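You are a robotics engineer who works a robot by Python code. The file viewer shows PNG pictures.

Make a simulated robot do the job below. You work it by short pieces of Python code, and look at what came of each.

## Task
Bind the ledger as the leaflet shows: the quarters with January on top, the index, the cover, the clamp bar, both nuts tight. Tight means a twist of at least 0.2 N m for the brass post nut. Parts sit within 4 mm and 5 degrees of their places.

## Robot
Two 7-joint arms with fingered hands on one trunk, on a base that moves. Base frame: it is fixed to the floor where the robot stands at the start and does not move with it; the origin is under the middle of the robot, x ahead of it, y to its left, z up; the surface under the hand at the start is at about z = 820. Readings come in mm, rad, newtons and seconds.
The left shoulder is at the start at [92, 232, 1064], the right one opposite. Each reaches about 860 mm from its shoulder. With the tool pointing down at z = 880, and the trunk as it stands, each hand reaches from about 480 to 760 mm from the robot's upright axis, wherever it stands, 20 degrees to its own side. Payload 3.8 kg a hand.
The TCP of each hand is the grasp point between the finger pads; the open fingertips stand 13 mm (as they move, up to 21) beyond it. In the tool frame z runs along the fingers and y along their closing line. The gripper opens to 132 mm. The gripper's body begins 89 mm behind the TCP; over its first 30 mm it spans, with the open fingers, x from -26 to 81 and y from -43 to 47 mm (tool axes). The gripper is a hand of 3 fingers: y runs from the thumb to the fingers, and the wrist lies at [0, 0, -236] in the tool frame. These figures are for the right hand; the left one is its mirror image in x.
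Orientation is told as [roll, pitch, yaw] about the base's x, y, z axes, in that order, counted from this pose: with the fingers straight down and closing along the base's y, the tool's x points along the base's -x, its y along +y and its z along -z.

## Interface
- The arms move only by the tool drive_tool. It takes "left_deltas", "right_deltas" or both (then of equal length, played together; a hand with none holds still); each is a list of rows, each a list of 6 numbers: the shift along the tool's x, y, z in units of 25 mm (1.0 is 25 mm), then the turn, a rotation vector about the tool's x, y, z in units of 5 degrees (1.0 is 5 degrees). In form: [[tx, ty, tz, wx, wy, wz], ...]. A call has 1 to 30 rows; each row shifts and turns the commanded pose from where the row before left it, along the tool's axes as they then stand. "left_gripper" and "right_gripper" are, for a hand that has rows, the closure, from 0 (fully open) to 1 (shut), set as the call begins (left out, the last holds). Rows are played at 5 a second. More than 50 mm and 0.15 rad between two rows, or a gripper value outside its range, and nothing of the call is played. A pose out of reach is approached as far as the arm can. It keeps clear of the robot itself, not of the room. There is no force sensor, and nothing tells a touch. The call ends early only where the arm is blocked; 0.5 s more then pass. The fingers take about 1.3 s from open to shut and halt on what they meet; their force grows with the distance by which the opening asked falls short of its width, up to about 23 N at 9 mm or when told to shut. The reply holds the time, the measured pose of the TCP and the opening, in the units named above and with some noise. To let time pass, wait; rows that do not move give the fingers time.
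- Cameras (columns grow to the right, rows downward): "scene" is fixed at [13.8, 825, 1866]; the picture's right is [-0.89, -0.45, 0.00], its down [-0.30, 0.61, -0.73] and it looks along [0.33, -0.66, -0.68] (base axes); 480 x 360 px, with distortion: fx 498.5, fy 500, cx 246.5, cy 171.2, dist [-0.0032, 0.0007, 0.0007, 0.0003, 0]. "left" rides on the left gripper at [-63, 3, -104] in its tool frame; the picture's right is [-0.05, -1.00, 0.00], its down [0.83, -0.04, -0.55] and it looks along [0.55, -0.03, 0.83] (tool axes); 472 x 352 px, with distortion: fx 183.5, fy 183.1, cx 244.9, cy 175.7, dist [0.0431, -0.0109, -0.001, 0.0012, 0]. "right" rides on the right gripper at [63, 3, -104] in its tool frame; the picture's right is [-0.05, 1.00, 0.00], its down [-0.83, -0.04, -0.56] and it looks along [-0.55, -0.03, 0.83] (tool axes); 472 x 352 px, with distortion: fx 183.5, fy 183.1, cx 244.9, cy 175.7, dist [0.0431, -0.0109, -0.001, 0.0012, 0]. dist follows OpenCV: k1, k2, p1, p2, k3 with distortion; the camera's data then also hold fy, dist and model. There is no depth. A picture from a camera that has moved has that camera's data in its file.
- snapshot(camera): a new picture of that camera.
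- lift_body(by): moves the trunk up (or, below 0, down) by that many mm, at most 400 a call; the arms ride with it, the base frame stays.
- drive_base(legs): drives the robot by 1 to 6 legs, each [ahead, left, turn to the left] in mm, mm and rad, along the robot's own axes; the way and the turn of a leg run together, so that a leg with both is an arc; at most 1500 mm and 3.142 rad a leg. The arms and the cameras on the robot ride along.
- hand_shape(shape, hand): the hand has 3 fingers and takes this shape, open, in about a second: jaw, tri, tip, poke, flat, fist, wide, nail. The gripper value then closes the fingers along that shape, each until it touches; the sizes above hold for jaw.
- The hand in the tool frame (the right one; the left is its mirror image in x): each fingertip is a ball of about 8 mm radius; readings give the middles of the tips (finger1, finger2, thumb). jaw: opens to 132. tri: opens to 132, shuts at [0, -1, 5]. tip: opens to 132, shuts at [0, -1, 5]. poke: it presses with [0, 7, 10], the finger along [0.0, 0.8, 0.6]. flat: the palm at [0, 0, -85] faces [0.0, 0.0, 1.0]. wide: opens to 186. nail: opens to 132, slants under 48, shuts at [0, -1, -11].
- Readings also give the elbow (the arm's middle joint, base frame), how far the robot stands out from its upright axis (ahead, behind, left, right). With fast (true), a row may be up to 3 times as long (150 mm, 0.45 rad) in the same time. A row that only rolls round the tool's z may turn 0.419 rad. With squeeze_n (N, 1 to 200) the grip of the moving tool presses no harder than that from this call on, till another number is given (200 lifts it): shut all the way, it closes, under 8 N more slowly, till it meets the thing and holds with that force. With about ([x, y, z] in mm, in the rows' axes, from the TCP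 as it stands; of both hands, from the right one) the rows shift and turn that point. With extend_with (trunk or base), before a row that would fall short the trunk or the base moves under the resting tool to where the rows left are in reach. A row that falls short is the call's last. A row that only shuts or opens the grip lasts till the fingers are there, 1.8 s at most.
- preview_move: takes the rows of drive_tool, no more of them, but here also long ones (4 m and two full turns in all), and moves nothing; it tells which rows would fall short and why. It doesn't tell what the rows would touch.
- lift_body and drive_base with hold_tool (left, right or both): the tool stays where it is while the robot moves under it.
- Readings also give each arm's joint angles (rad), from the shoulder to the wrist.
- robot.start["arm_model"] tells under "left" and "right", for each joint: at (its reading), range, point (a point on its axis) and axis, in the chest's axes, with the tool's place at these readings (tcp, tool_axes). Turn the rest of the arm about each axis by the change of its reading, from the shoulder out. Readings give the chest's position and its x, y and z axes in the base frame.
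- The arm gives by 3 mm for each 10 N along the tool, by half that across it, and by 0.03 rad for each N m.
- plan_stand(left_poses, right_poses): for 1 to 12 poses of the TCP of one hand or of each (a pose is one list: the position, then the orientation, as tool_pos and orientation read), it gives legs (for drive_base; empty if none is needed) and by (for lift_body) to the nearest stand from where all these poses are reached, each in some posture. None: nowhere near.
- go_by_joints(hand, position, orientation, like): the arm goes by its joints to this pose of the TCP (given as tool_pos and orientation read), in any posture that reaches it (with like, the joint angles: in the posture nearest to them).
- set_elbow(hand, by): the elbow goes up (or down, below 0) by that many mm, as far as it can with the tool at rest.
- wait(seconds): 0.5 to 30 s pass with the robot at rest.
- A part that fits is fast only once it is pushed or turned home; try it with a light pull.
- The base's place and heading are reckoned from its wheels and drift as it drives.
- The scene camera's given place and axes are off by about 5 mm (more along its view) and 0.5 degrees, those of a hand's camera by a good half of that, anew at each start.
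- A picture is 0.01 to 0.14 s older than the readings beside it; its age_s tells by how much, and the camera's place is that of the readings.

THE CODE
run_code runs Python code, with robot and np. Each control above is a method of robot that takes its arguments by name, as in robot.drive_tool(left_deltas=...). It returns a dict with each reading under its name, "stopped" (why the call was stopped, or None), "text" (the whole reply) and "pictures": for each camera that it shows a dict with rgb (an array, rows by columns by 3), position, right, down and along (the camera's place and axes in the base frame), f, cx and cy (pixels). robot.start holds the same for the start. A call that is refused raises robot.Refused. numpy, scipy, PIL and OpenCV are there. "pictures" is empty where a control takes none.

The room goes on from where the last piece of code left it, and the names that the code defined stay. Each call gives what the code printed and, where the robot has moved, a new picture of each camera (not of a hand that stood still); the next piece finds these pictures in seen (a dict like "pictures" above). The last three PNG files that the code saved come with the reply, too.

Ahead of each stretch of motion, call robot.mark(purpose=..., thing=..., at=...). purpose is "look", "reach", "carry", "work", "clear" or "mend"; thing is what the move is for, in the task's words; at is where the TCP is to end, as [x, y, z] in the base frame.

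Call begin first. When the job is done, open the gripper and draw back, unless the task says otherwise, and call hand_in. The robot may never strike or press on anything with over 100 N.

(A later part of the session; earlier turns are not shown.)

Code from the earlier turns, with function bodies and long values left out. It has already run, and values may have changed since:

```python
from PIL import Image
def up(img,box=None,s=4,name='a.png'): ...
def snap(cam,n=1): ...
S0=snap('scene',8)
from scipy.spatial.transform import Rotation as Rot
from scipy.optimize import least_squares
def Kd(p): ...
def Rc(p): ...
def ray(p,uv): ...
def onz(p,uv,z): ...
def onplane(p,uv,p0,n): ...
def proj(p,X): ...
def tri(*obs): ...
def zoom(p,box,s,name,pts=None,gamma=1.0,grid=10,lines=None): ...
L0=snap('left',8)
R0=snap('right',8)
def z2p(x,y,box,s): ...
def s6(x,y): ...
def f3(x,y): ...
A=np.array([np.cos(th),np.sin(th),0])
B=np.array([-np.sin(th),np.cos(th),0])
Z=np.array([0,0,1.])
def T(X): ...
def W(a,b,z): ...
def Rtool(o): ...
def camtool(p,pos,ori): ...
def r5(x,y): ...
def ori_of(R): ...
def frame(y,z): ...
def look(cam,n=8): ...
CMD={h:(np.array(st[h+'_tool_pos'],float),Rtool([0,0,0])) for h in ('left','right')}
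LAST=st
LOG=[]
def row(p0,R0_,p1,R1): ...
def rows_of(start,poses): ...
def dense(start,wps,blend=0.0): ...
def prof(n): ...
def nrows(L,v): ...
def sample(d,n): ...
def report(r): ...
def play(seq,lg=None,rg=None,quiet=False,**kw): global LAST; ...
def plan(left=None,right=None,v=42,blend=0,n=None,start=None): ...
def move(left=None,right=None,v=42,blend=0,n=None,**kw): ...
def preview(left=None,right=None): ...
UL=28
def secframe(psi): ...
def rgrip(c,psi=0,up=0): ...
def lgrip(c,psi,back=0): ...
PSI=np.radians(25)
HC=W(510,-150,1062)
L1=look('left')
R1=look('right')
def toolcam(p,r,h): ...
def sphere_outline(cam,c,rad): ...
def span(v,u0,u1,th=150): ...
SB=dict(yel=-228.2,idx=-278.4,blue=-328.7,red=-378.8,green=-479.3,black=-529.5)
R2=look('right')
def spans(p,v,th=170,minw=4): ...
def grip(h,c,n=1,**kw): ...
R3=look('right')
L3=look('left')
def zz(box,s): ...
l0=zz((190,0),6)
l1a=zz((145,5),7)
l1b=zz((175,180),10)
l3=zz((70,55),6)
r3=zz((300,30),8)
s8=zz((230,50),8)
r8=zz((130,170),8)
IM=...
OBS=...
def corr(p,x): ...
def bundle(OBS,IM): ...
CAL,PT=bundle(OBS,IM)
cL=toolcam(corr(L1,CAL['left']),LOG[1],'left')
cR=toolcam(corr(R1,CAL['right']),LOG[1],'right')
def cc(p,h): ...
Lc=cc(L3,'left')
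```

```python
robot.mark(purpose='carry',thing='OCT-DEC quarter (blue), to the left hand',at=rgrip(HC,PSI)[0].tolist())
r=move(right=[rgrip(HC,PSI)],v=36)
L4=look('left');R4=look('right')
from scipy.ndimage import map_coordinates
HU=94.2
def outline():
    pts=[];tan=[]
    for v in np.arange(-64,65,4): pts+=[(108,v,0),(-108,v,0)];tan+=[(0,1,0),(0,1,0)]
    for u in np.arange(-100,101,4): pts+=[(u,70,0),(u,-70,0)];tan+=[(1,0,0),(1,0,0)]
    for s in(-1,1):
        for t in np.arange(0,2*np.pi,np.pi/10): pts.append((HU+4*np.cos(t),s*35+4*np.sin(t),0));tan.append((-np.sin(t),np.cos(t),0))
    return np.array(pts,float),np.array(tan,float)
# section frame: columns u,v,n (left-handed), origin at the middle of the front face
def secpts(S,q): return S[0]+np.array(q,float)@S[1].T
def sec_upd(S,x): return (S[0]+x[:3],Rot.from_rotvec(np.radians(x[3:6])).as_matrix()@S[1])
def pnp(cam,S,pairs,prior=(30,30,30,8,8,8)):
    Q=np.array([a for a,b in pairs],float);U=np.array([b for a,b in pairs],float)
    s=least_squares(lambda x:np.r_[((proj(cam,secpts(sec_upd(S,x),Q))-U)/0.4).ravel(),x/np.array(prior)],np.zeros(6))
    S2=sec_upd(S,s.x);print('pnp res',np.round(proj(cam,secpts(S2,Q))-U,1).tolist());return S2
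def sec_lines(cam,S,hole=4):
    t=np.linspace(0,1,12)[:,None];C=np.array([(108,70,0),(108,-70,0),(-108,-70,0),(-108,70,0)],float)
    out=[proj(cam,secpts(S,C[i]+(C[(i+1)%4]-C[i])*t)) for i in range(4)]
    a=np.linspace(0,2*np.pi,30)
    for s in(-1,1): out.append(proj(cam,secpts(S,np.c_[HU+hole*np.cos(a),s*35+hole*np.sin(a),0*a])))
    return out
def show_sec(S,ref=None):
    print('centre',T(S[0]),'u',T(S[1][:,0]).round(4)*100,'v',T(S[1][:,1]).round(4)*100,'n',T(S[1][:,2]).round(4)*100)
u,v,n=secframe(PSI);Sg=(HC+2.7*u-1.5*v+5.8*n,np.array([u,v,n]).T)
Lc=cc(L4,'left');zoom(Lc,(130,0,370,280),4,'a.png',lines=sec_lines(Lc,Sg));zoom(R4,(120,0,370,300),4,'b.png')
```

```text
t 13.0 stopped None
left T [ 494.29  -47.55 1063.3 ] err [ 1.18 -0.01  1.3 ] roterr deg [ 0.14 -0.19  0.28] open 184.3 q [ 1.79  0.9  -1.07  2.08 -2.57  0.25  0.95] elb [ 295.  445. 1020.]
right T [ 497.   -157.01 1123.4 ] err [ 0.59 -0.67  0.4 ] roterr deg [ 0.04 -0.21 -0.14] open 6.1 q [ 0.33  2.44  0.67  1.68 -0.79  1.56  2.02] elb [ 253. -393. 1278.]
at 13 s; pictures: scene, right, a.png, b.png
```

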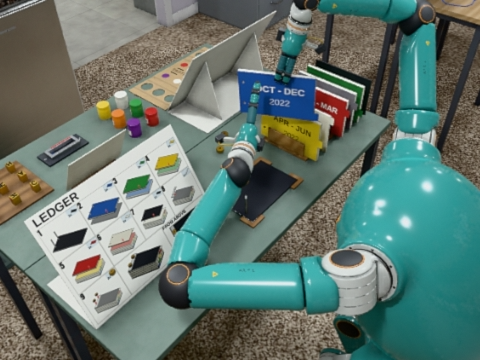

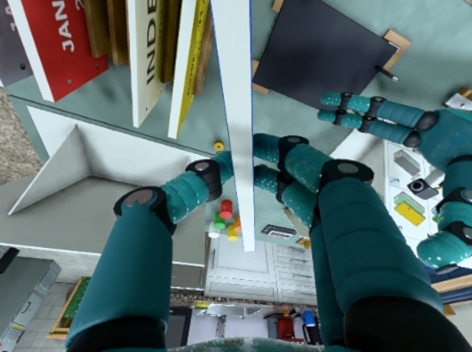

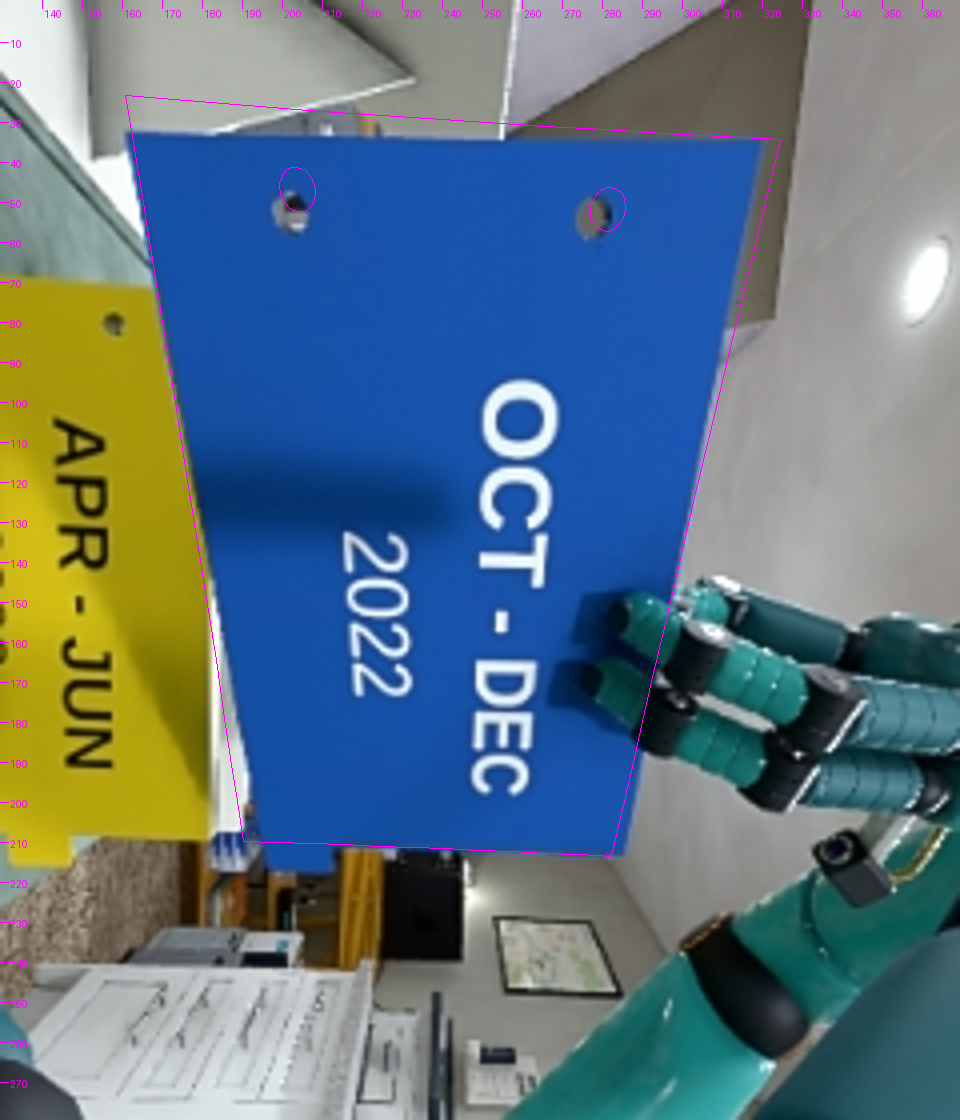

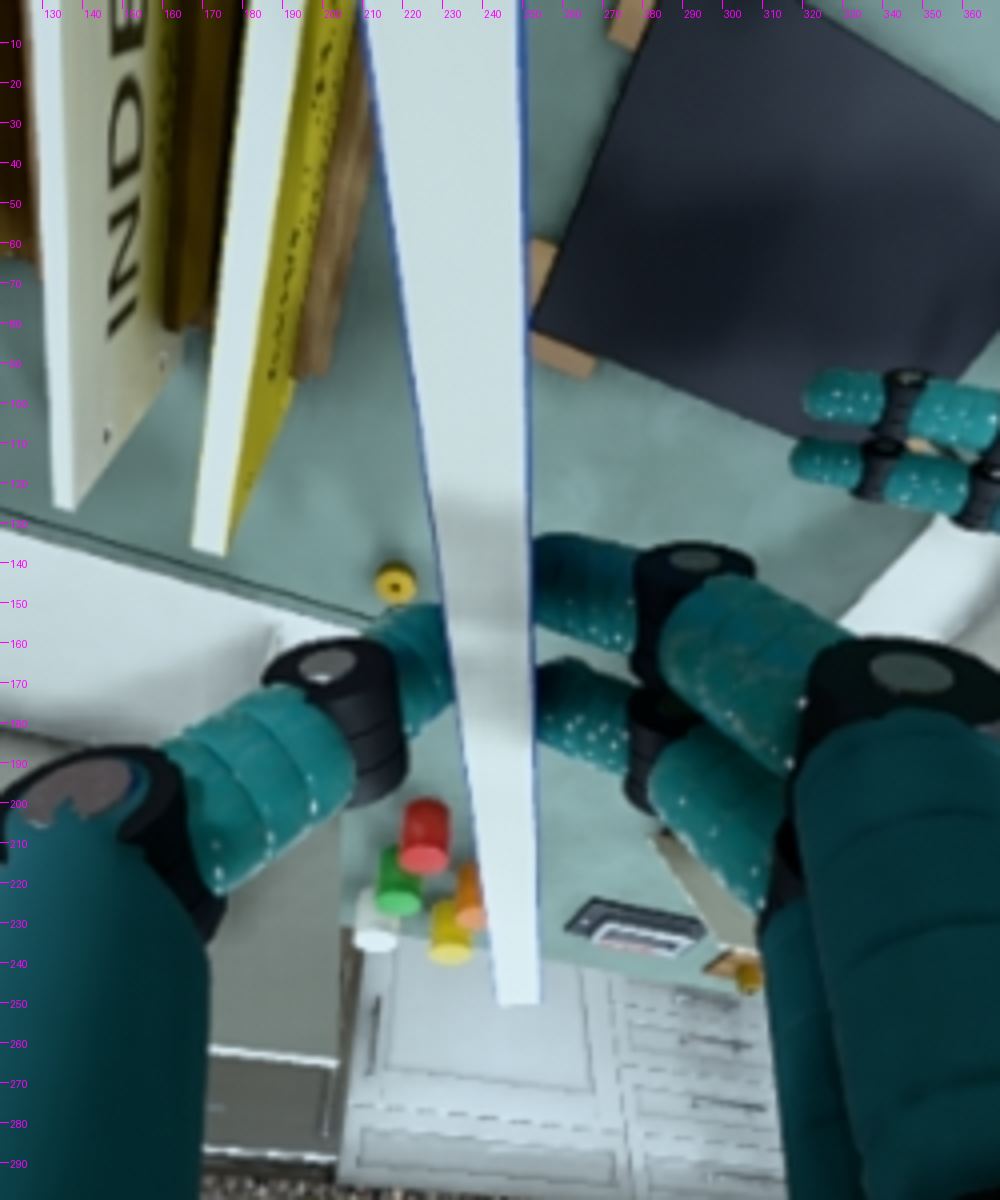

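```python
def edgefit(cam,S,ranges=(8,5,3,2,1.5),mask=None,prior=(20,20,20,5,5,5),holew=1.0,verbose=True,gam=1.0):
    img=255*(cam['f64']/255.)**gam;Q,Tn=outline();S0_=S
    ishole=(np.abs(Q[:,0]-HU)<4.1)&(np.abs(np.abs(Q[:,1])-35)<4.1)
    for rg in ranges:
        U=proj(cam,secpts(S,Q));U2=proj(cam,secpts(S,Q+Tn*0.2));t=U2-U;t/=np.linalg.norm(t,axis=1)[:,None];N=np.c_[t[:,1],-t[:,0]]
        ok=(U[:,0]>3)&(U[:,0]<img.shape[1]-4)&(U[:,1]>2)&(U[:,1]<img.shape[0]-4)
        if mask is not None: ok&=mask(Q,U)
        if rg>3.5: ok&=~ishole
        d=np.arange(-rg-1,rg+1.01,0.25);tg=[];idx=[]
        for i in np.where(ok)[0]:
            pr=0
            for o in((-1,0,1) if not ishole[i] else (0,)):
                xy=U[i]+d[:,None]*N[i]+o*t[i]
                pr=pr+np.stack([map_coordinates(img[...,c],[xy[:,1],xy[:,0]],order=1,mode='nearest') for c in range(3)],1)
            pr=pr/(1 if ishole[i] else 3)
            g=np.linalg.norm(pr[8:]-pr[:-8],axis=1);dd=d[4:-4]
            k=np.argmax(g*np.exp(-(dd/(rg*1.2))**2))
            while 0<k<len(g)-1 and (g[k+1]>g[k] or g[k-1]>g[k]): k+= 1 if g[k+1]>g[k] else -1
            if g[k]<18 or k in(0,len(g)-1): continue
            sl=slice(max(0,k-3),k+4);w=np.maximum(g[sl]-0.7*g[k],0);tg.append(U[i]+N[i]*(w@dd[sl])/w.sum());idx.append(i)
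        tg=np.array(tg);idx=np.array(idx);wt=np.where(ishole[idx],holew,1.)
        f=lambda x:np.r_[wt*((proj(cam,secpts(sec_upd(S,x),Q[idx]))-tg)*N[idx]).sum(1)/0.3,x/np.array(prior)]
        s=least_squares(f,np.zeros(6),loss='cauchy');S=sec_upd(S,s.x)
    e=f(s.x)[:-6]*0.3
    if verbose: print('edges',len(idx),'inliers',(np.abs(e)<0.6).sum(),'holes',ishole[idx].sum(),(np.abs(e[ishole[idx]])<0.6).sum(),'rms',np.sqrt(np.mean(e[np.abs(e)<0.6]**2)).round(2))
    return S
l4=zz((130,0),4)
S4=pnp(Lc,Sg,[((108,-70,0),l4(125,131)),((108,70,0),l4(764,141)),((-108,70,0),l4(623,855)),((HU,-35,0),l4(290,213)),((HU,35,0),l4(594,218))]);show_sec(S4)
S4=edgefit(Lc,S4,(3,2,1.5));show_sec(S4);show_sec(Sg)
def in_tool(S,h,r=None):
    r=r or LAST;p=np.array(r[h+'_tool_pos']);R=Rtool(r[h+'_orientation']);return (R.T@(S[0]-p),R.T@S[1])
print(in_tool(S4,'right'))
Rc4=cc(R4,'right')
zoom(Lc,(130,0,370,280),4,'a.png',lines=sec_lines(Lc,S4));zoom(R4,(120,0,370,300),4,'b.png',lines=sec_lines(Rc4,S4)+sec_lines(Rc4,(S4[0]-11.6*S4[1][:,2],S4[1])))
```

```text
pnp res [[-0.0, -0.0], [0.0, 0.0], [0.1, -0.0], [0.1, -0.1], [-0.2, 0.1]]
centre [ 508.62 -147.64 1061.22] u [90.37 42.66 -3.71] v [ 1.89  4.66 99.87] n [-42.78  90.32  -3.41]
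edges 192 inliers 182 holes 39 36 rms 0.2
centre [ 508.52 -147.18 1061.43] u [90.7  41.93 -3.87] v [ 2.53  3.76 99.9 ] n [-42.04  90.71  -2.35]
centre [ 510.  -143.6 1060.5] u [90.63 42.26  0.  ] v [  0.   0. 100.] n [-42.26  90.63   0.  ]
(array([-1.16,  4.14, 63.65]), array([[-0.97, -0.25,  0.  ],
       [-0.  ,  0.02,  1.  ],
       [ 0.25, -0.97,  0.02]]))
at 13 s; pictures: a.png, b.png
```

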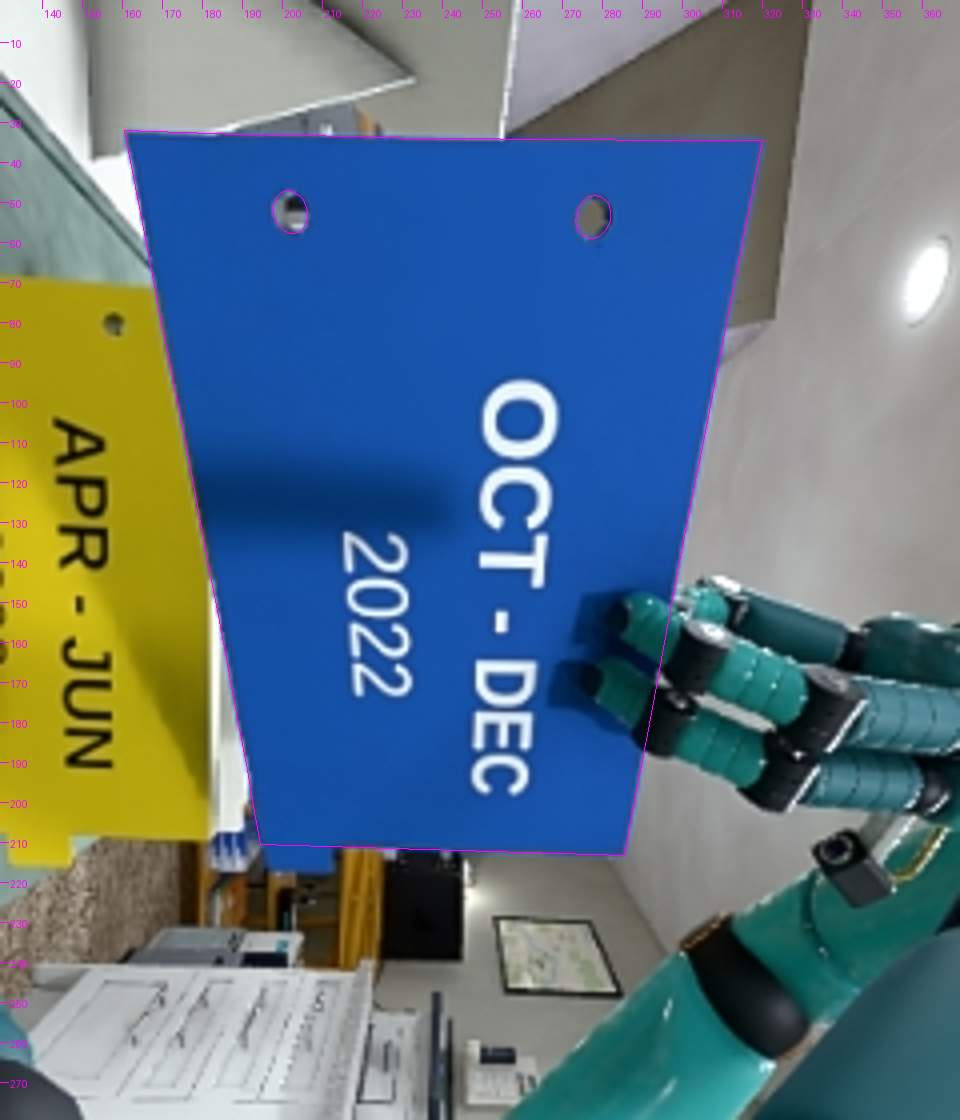

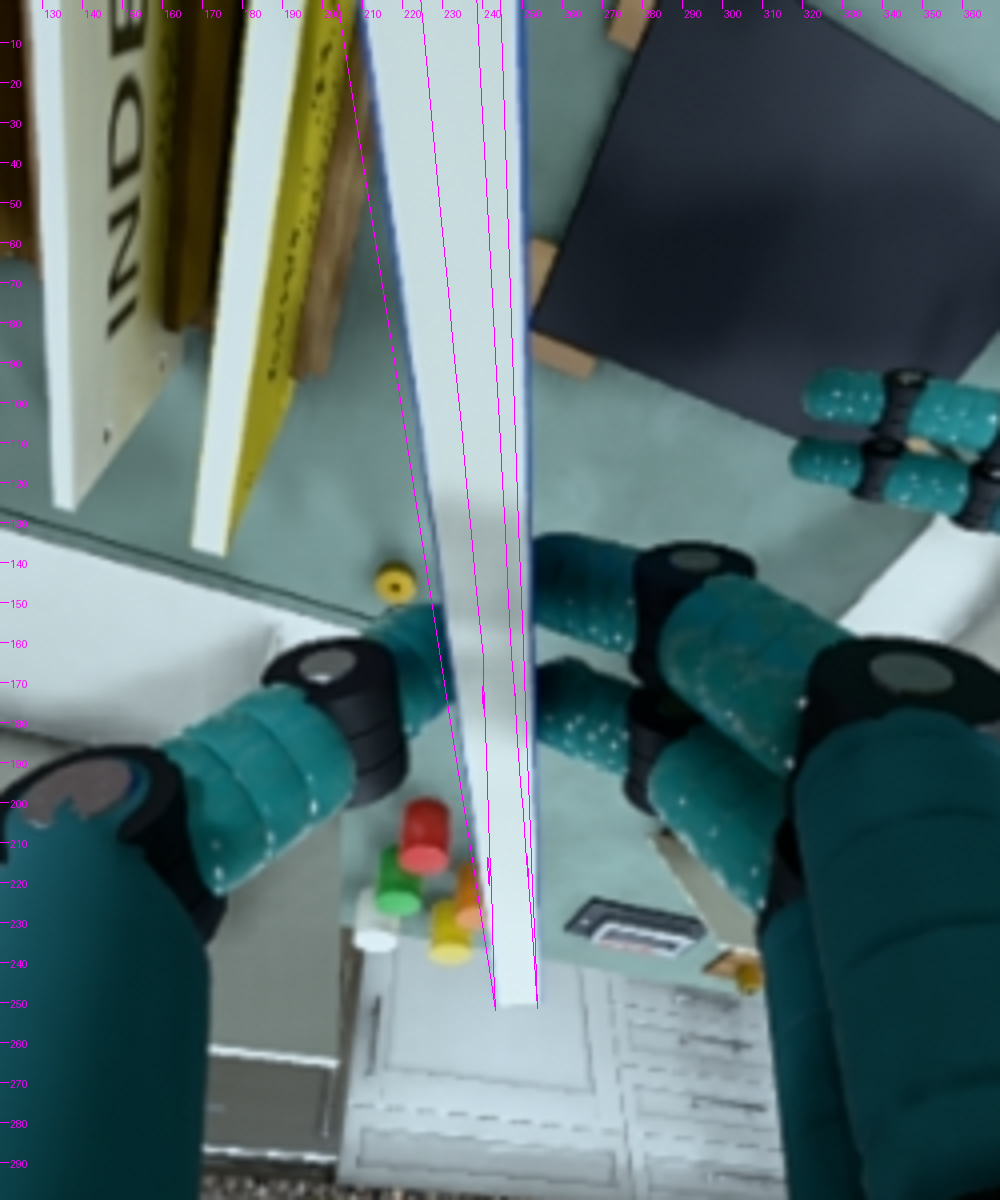

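```python
def meas(h,r=None):
    r=r or LAST;return np.array(r[h+'_tool_pos']),Rtool(r[h+'_orientation'])
def aim(h,pose,rot=True):
    p,R=meas(h);return (pose[0]-(p-CMD[h][0]),(CMD[h][1]@R.T@pose[1]) if rot else pose[1])
def ltake(S,face_z=-3.0,ul=None):
    u,v,n=S[1].T;return (S[0]+(UL if ul is None else ul)*u+face_z*n,frame(-v,-n))
tgt=ltake(S4,-2.3)
robot.mark(purpose='reach',thing='OCT-DEC quarter (blue), from the right hand',at=tgt[0].tolist())
r=move(left=[aim('left',tgt)],lg=0.11,v=30);print(r['left_fingertips'],'to target',T(meas('left')[0]-tgt[0]))
L5=look('left');R5=look('right');Lc=cc(L5,'left')
S5=edgefit(Lc,S4,(5,3,2,1.5));show_sec(S5);print(in_tool(S5,'left'))
zoom(Lc,(0,0,472,352),3,'a.png',lines=sec_lines(Lc,S5),grid=20);zoom(R5,(0,0,472,352),3,'b.png',grid=20)
```

```text
t 14.7 stopped None
left T [ 531.73 -137.56 1059.3 ] err [-1.97 -0.06  0.2 ] roterr deg [-0.08 -0.08 -0.11] open 164.8 q [ 1.79  0.56 -1.03  1.8  -2.49  0.29  0.76] elb [340. 354. 988.]
right T [ 496.82 -157.15 1123.5 ] err [ 0.42 -0.81  0.5 ] roterr deg [ 0.16 -0.21 -0.11] open 6.1 q [ 0.33  2.44  0.67  1.68 -0.8   1.56  2.02] elb [ 255. -388. 1280.]
[[-12.3, 90.6, -5.4], [12.3, 89.6, -4.6], [0.3, -90.9, -5.9]] to target [-3.15 -0.04 -1.1 ]
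edges 178 inliers 171 holes 39 35 rms 0.19
centre [ 508.19 -145.67 1061.36] u [90.77 41.78 -3.83] v [ 2.84  2.98 99.92] n [-41.86  90.81  -1.52]
(array([24.85, -1.07, -2.32]), array([[-1.  ,  0.  ,  0.01],
       [-0.  , -1.  , -0.01],
       [-0.01,  0.01, -1.  ]]))
at 15 s; pictures: scene, left, a.png, b.png
```

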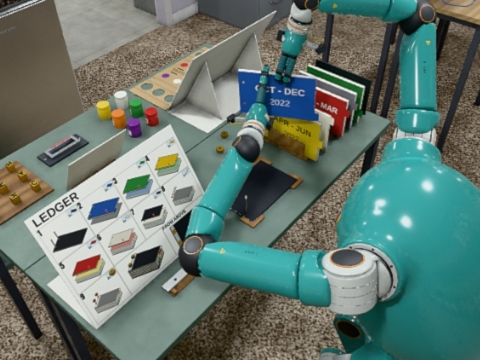

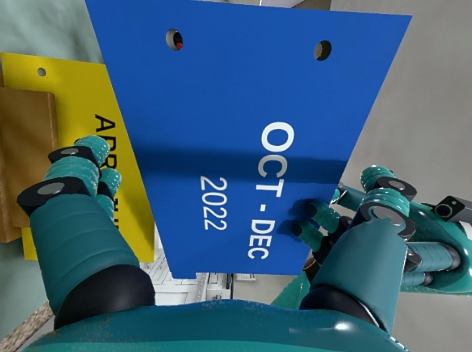

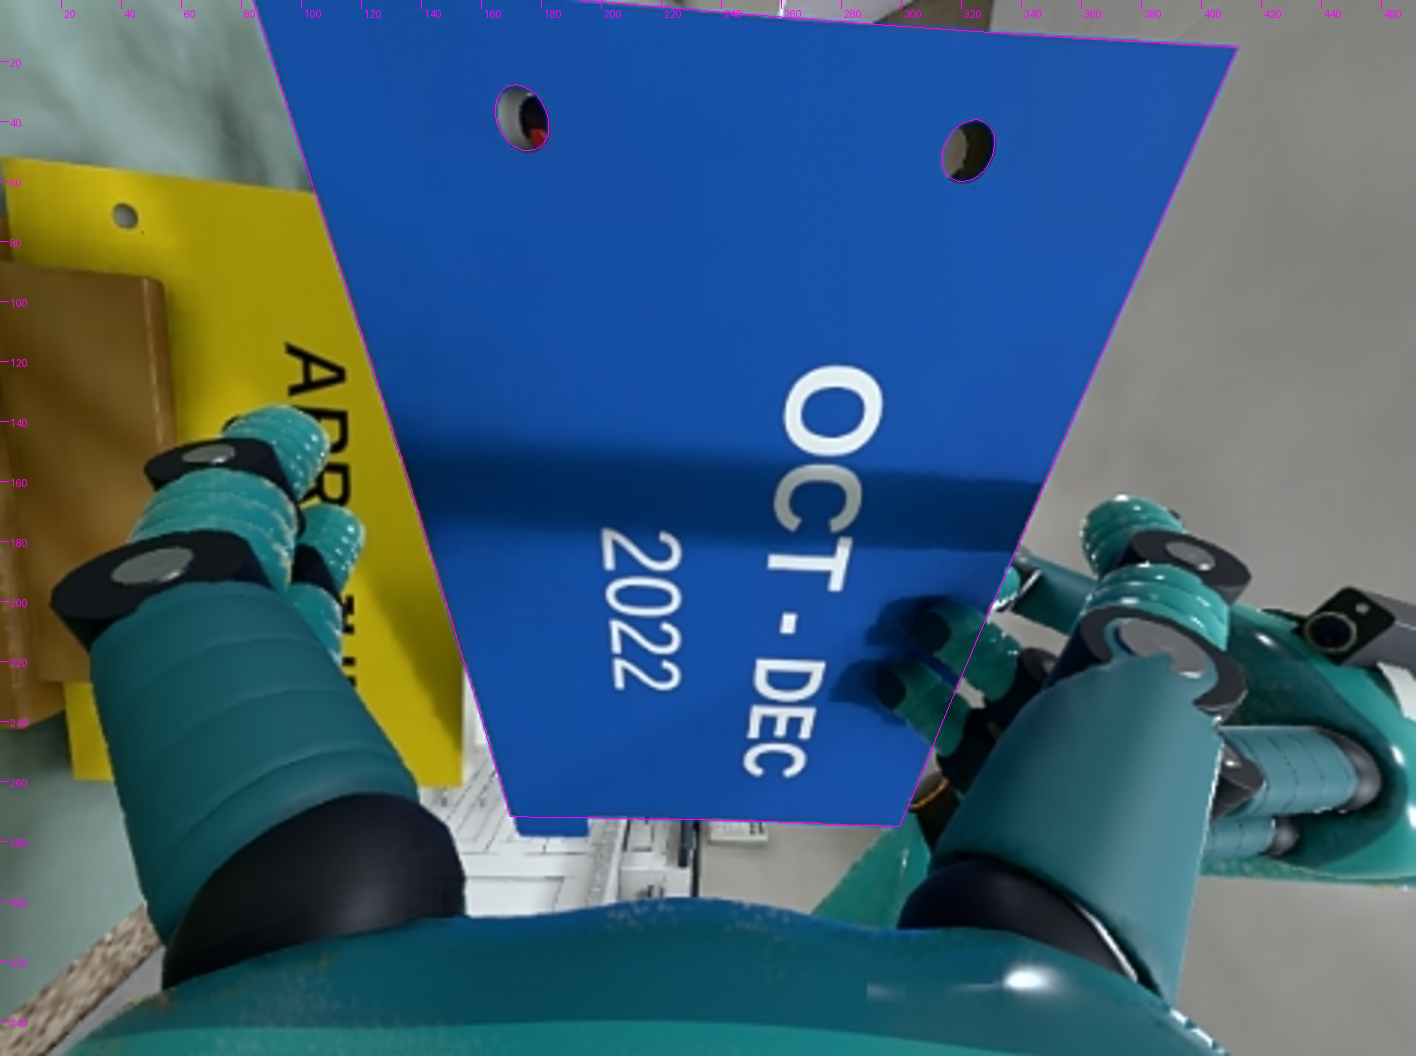

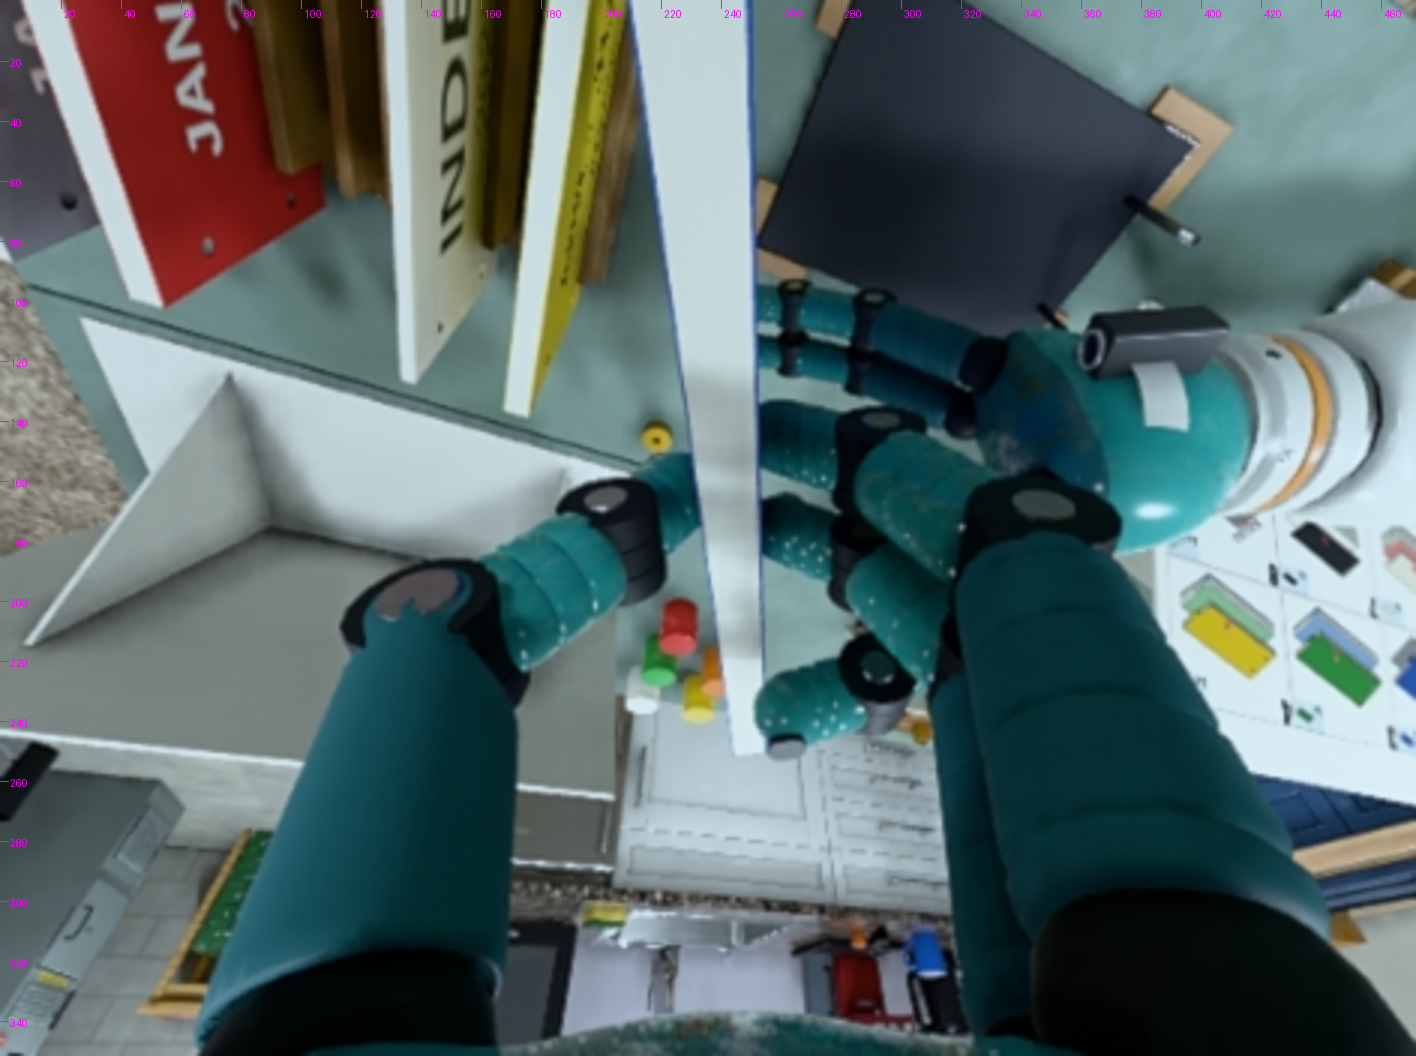

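```python
r=grip('left',1.0);print(r['left_fingertips'])
L6=look('left');R6=look('right');Lc=cc(L6,'left')
S6=edgefit(Lc,S5,(5,3,2,1.5));show_sec(S6);print(in_tool(S6,'left'))
zoom(Lc,(0,0,472,352),3,'a.png',lines=sec_lines(Lc,S6),grid=20);zoom(R6,(180,60,380,280),5,'b.png',grid=20)
```

```text
t 16.5 stopped None
left T [ 531.78 -137.35 1059.  ] err [-1.92  0.16 -0.1 ] roterr deg [-0.18 -0.13  0.01] open 131.5 q [ 1.78  0.56 -1.03  1.8  -2.49  0.29  0.76] elb [337. 353. 986.]
right T [ 496.75 -157.27 1123.9 ] err [ 0.34 -0.93  0.9 ] roterr deg [ 0.04 -0.08  0.1 ] open 6.1 q [ 0.33  2.44  0.67  1.68 -0.79  1.56  2.01] elb [ 254. -390. 1276.]
[[-12.4, 73.8, 5.4], [11.7, 74.4, 5.3], [0.8, -78.1, 2.1]]
edges 180 inliers 170 holes 40 34 rms 0.21
centre [ 508.   -146.61 1061.51] u [91.5  40.08 -4.61] v [ 3.27  4.   99.87] n [-40.21  91.53  -2.35]
(array([25.56, -1.48, -1.4 ]), array([[-1.  , -0.  , -0.02],
       [ 0.  , -1.  , -0.01],
       [ 0.02,  0.01, -1.  ]]))
at 16 s; pictures: scene, left, a.png, b.png
```

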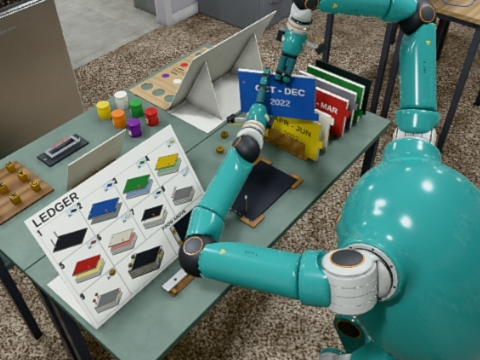

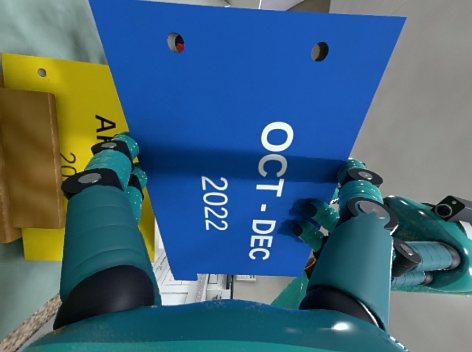

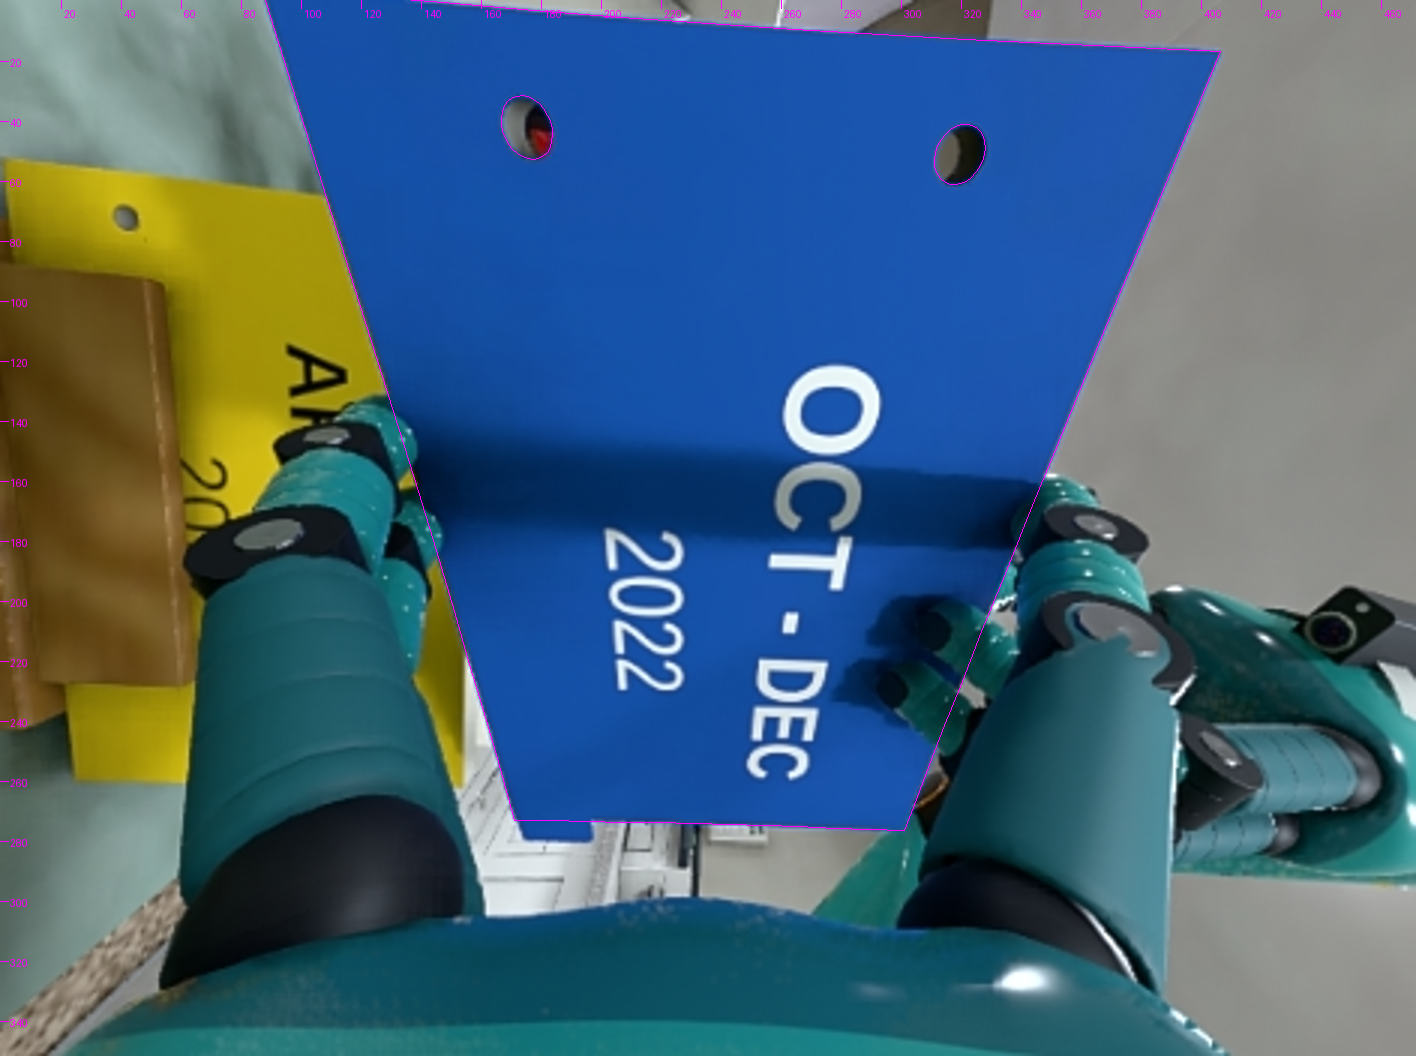

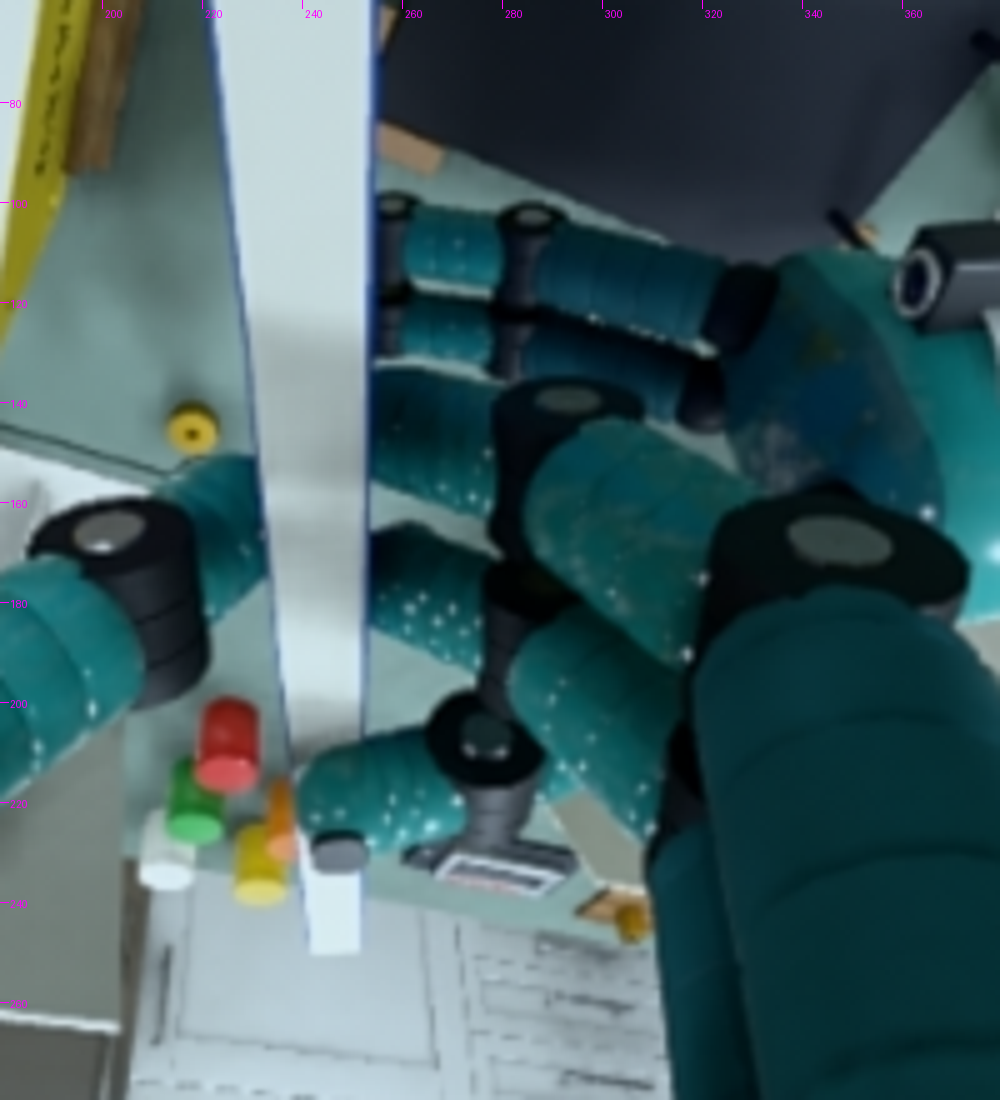

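```python
pr,Rr=CMD['right']
robot.mark(purpose='clear',thing='OCT-DEC quarter (blue)',at=(pr-Rr[:,2]*40).tolist())
r=grip('right',0.82,quiet=True)
r=move(right=[(pr-Rr[:,2]*40,Rr)],v=25);print(r['left_fingertips'])
L7=look('left');Lc=cc(L7,'left')
S7=edgefit(Lc,S6,(5,3,2,1.5));show_sec(S7);print(in_tool(S7,'left'))
zoom(Lc,(0,0,472,352),2,'a.png',lines=sec_lines(Lc,S7),grid=20)
```

```text
t 18.4 stopped None
left T [ 533.06 -137.98 1058.6 ] err [-0.65 -0.47 -0.5 ] roterr deg [ 0.07 -0.14 -0.  ] open 131.4 q [ 1.79  0.56 -1.03  1.8  -2.49  0.29  0.76] elb [339. 353. 987.]
right T [ 487.55 -161.02 1162.2 ] err [-1.32 -1.16  0.07] roterr deg [ 0.14 -0.03  0.13] open 21.9 q [ 0.36  2.48  0.68  1.58 -0.75  1.66  1.98] elb [ 246. -383. 1291.]
[[-11.2, 75.7, 4.5], [12.4, 74.9, 5.0], [0.4, -78.4, 3.2]]
edges 188 inliers 184 holes 40 39 rms 0.21
centre [ 508.36 -147.68 1061.05] u [91.13 40.94 -4.4 ] v [ 3.32  3.34 99.89] n [-41.04  91.18  -1.68]
(array([26.57, -1.42, -1.39]), array([[-1.  , -0.  , -0.01],
       [ 0.  , -1.  , -0.01],
       [ 0.01,  0.01, -1.  ]]))
at 18 s; pictures: scene, right, a.png
```

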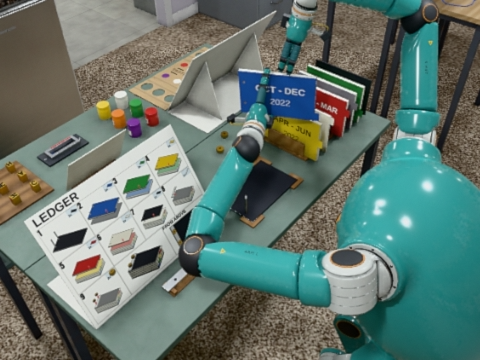

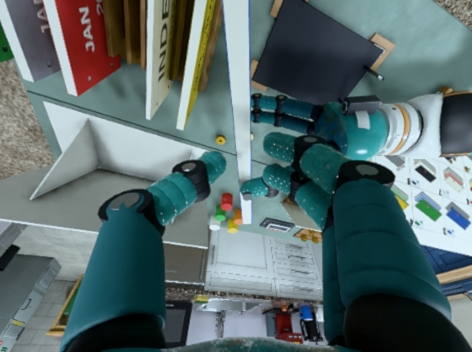

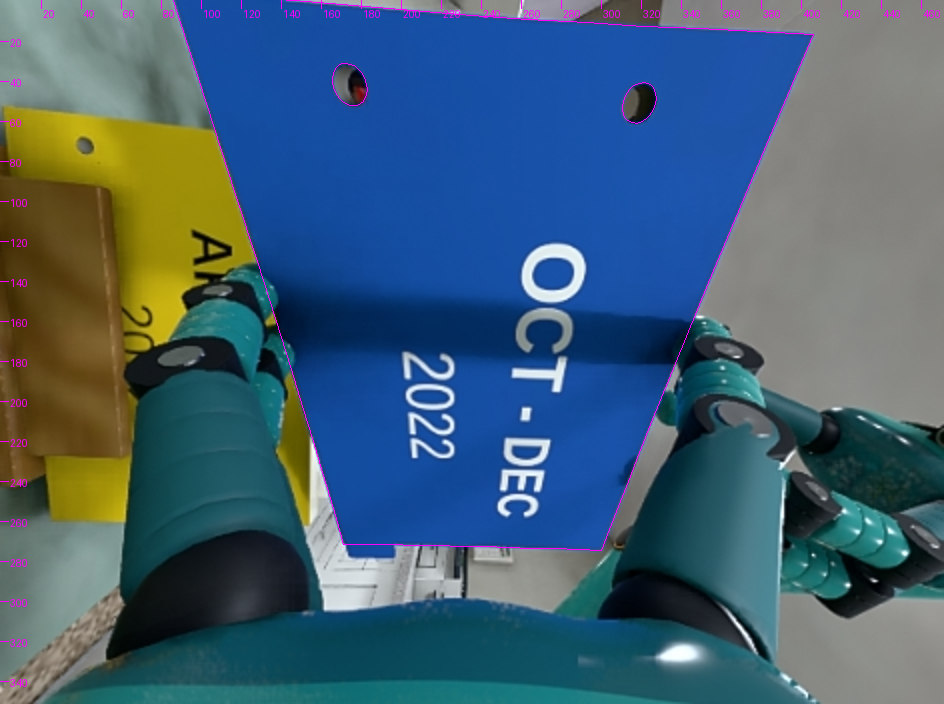

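```python
POST=W(467.4,81.3,0);PTOP=898.
UR=-12;DEP=8
def cin(k): return W(507.7,SB[k]+0.8,897.5)
def place_pose(St,zface,d=(0,0),yaw=0):
    # tool pose that puts the held section (St, in the tool frame) flat with its holes over the posts
    M=np.array([B,A,Z]).T;M=Rot.from_rotvec(Z*np.radians(yaw)).as_matrix()@M
    c=POST+d[0]*A+d[1]*B+zface*Z-HU*M[:,0]
    R=M@St[1].T;return (c-R@St[0],R)
def sweep(St,poses,t=12):
    g=np.array([(u,v,n) for u in np.linspace(-120,108,20) for v in np.linspace(-70,70,15) for n in(0,-t)])
    lo=np.array([385,-540,820]);hi=np.array([620,-222,968]);m=1e9;mp=1e9
    for p,R in poses:
        X=secpts((p+R@St[0],R@St[1]),g);Xt=np.c_[X@A,X@B,X[:,2]]
        m=min(m,np.linalg.norm(np.maximum(0,np.maximum(lo-Xt,Xt-hi)),axis=1).min());mp=min(mp,Xt[:,2].min()-PTOP)
    return round(m,1),round(mp,1)
St=in_tool(S7,'left')
hov=place_pose(St,PTOP+12+16)
def carry_plan(St,hov,nxt):
    pl,Rl=CMD['left'];w=Rot.from_matrix(Rl.T@hov[1]).as_rotvec()
    mid=(pl+0.62*(hov[0]-pl)+Z*38,Rl@Rot.from_rotvec(0.55*w).as_matrix())
    pr,Rr=CMD['right'];rw=None
    if nxt is not None:
        h=rgrip(cin(nxt),0,30);wr=Rot.from_matrix(Rr.T@h[1]).as_rotvec();d=h[0]-pr
        f=min(0.6,70/abs(d@B));rw=[(pr+f*d*np.array([1,1,0])-Z*5,Rr@Rot.from_rotvec(0.4*wr).as_matrix()),(h[0]+Z*30,h[1]),h]
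    return plan(left=[mid,hov],right=rw,v=38,blend=45)
sq=carry_plan(St,hov,'green');print(len(sq['left']),sweep(St,sq['left']))
print(np.array([np.r_[T(a[0]),T(b[0])] for a,b in zip(sq['left'],sq['right'])]).round())
_=preview(sq['left'],sq['right'])
```

```text
19 (np.float64(33.4), np.float64(16.0))
[[ 532. -134. 1058.  489. -167. 1162.]
 [ 529. -127. 1054.  489. -183. 1160.]
 [ 525. -117. 1049.  490. -205. 1158.]
 [ 520. -107. 1044.  490. -226. 1153.]
 [ 516.  -97. 1040.  491. -247. 1146.]
 [ 511.  -87. 1035.  491. -267. 1136.]
 [ 507.  -77. 1030.  492. -287. 1126.]
 [ 502.  -67. 1025.  492. -306. 1115.]
 [ 498.  -57. 1020.  492. -325. 1104.]
 [ 494.  -48. 1014.  493. -345. 1094.]
 [ 490.  -39. 1006.  493. -364. 1083.]
 [ 486.  -31.  995.  494. -383. 1072.]
 [ 483.  -24.  983.  494. -403. 1061.]
 [ 480.  -17.  972.  494. -422. 1051.]
 [ 476.   -9.  960.  495. -441. 1040.]
 [ 473.   -2.  948.  495. -459. 1026.]
 [ 470.    6.  937.  496. -475. 1012.]
 [ 467.   11.  928.  496. -478.  997.]
 [ 466.   14.  925.  496. -478.  990.]]
every row is in reach
left fingertips at the last pose, as now bent (base frame): [[387.0, -63.0, 920.0], [382.0, -86.0, 920.0], [534.0, -109.0, 923.0]]
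right fingertips at the last pose, as now bent (base frame): [[370.0, -556.0, 982.0], [393.0, -562.0, 986.0], [372.0, -599.0, 986.0]]
at 18 s; pictures: scene
```

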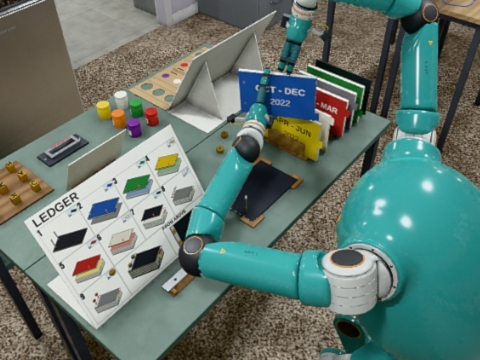

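```python
robot.mark(purpose='carry',thing='OCT-DEC quarter (blue), onto the posts',at=hov[0].tolist())
r=play(sq)
def from_tool(St,h):
    p,R=meas(h);return (p+R@St[0],R@St[1])
def check_holes(St,t=12,ranges=(8,5,3,2,1.5),names=('a.png','b.png'),**kw):
    Lc=cc(look('left'),'left');S=edgefit(Lc,from_tool(St,'left'),ranges,**kw);show_sec(S);St2=in_tool(S,'left');print('in tool',St2[0],'tilt',St2[1][2,:2]*57.3,'yaw',St2[1][1,0]*57.3)
    for s in(-1,1): print('hole bottom - post',T(secpts(S,(HU,s*35,-t))-POST-s*35*A))
    a=np.linspace(0,2*np.pi,30)
    ps=[proj(Lc,POST+s*35*A+PTOP*Z+2.2*(np.cos(a)[:,None]*A+np.sin(a)[:,None]*B)) for s in(-1,1)]
    zoom(Lc,(0,0,472,352),2,names[0],lines=sec_lines(Lc,S),grid=20)
    hs=proj(Lc,secpts(S,[(HU,-35,0),(HU,35,0)]));ims=[]
    for hp in hs:
        x,y=int(hp[0]),int(hp[1]);zoom(Lc,(x-22,max(0,y-22),x+22,max(0,y-22)+44),14,'tmp.png',lines=ps,grid=0,gamma=0.7);ims.append(np.array(Image.open('tmp.png')))
    import os;os.remove('tmp.png');Image.fromarray(np.hstack(ims)).save(names[1])
    return Lc,S,St2
Lc,S8,St=check_holes(St)
R8=look('right');zoom(R8,(120,30,370,260),4,'c.png',gamma=0.7)
```

```text
t 23.9 stopped None
left T [467.38  13.07 927.2 ] err [ 1.28 -0.61  2.45] roterr deg [ 0.06  0.09 -0.15] open 132.0 q [ 2.21  0.46 -1.16  1.48 -1.45  1.75  1.29] elb [ 355.  284. 1107.]
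right T [ 497.23 -479.19  989.3 ] err [ 1.53 -0.69 -0.2 ] roterr deg [ 0.17 -0.2   0.1 ] open 21.9 q [-0.35  1.59  1.33  1.68 -1.49  1.85  1.87] elb [ 189. -538. 1080.]
edges 115 inliers 88 holes 40 30 rms 0.26
centre [469.04 -12.23 929.26] u [-0.24 99.98  2.05] v [99.95  0.3  -3.  ] n [ 3.   -2.04 99.93]
in tool [25.27 -1.84 -2.23] tilt [-0.78  2.07] yaw 0.5143440797257061
hole bottom - post [  1.07   0.79 920.25]
hole bottom - post [  1.04   1.   918.15]
at 24 s; pictures: scene, right, left, a.png, b.png, c.png
```

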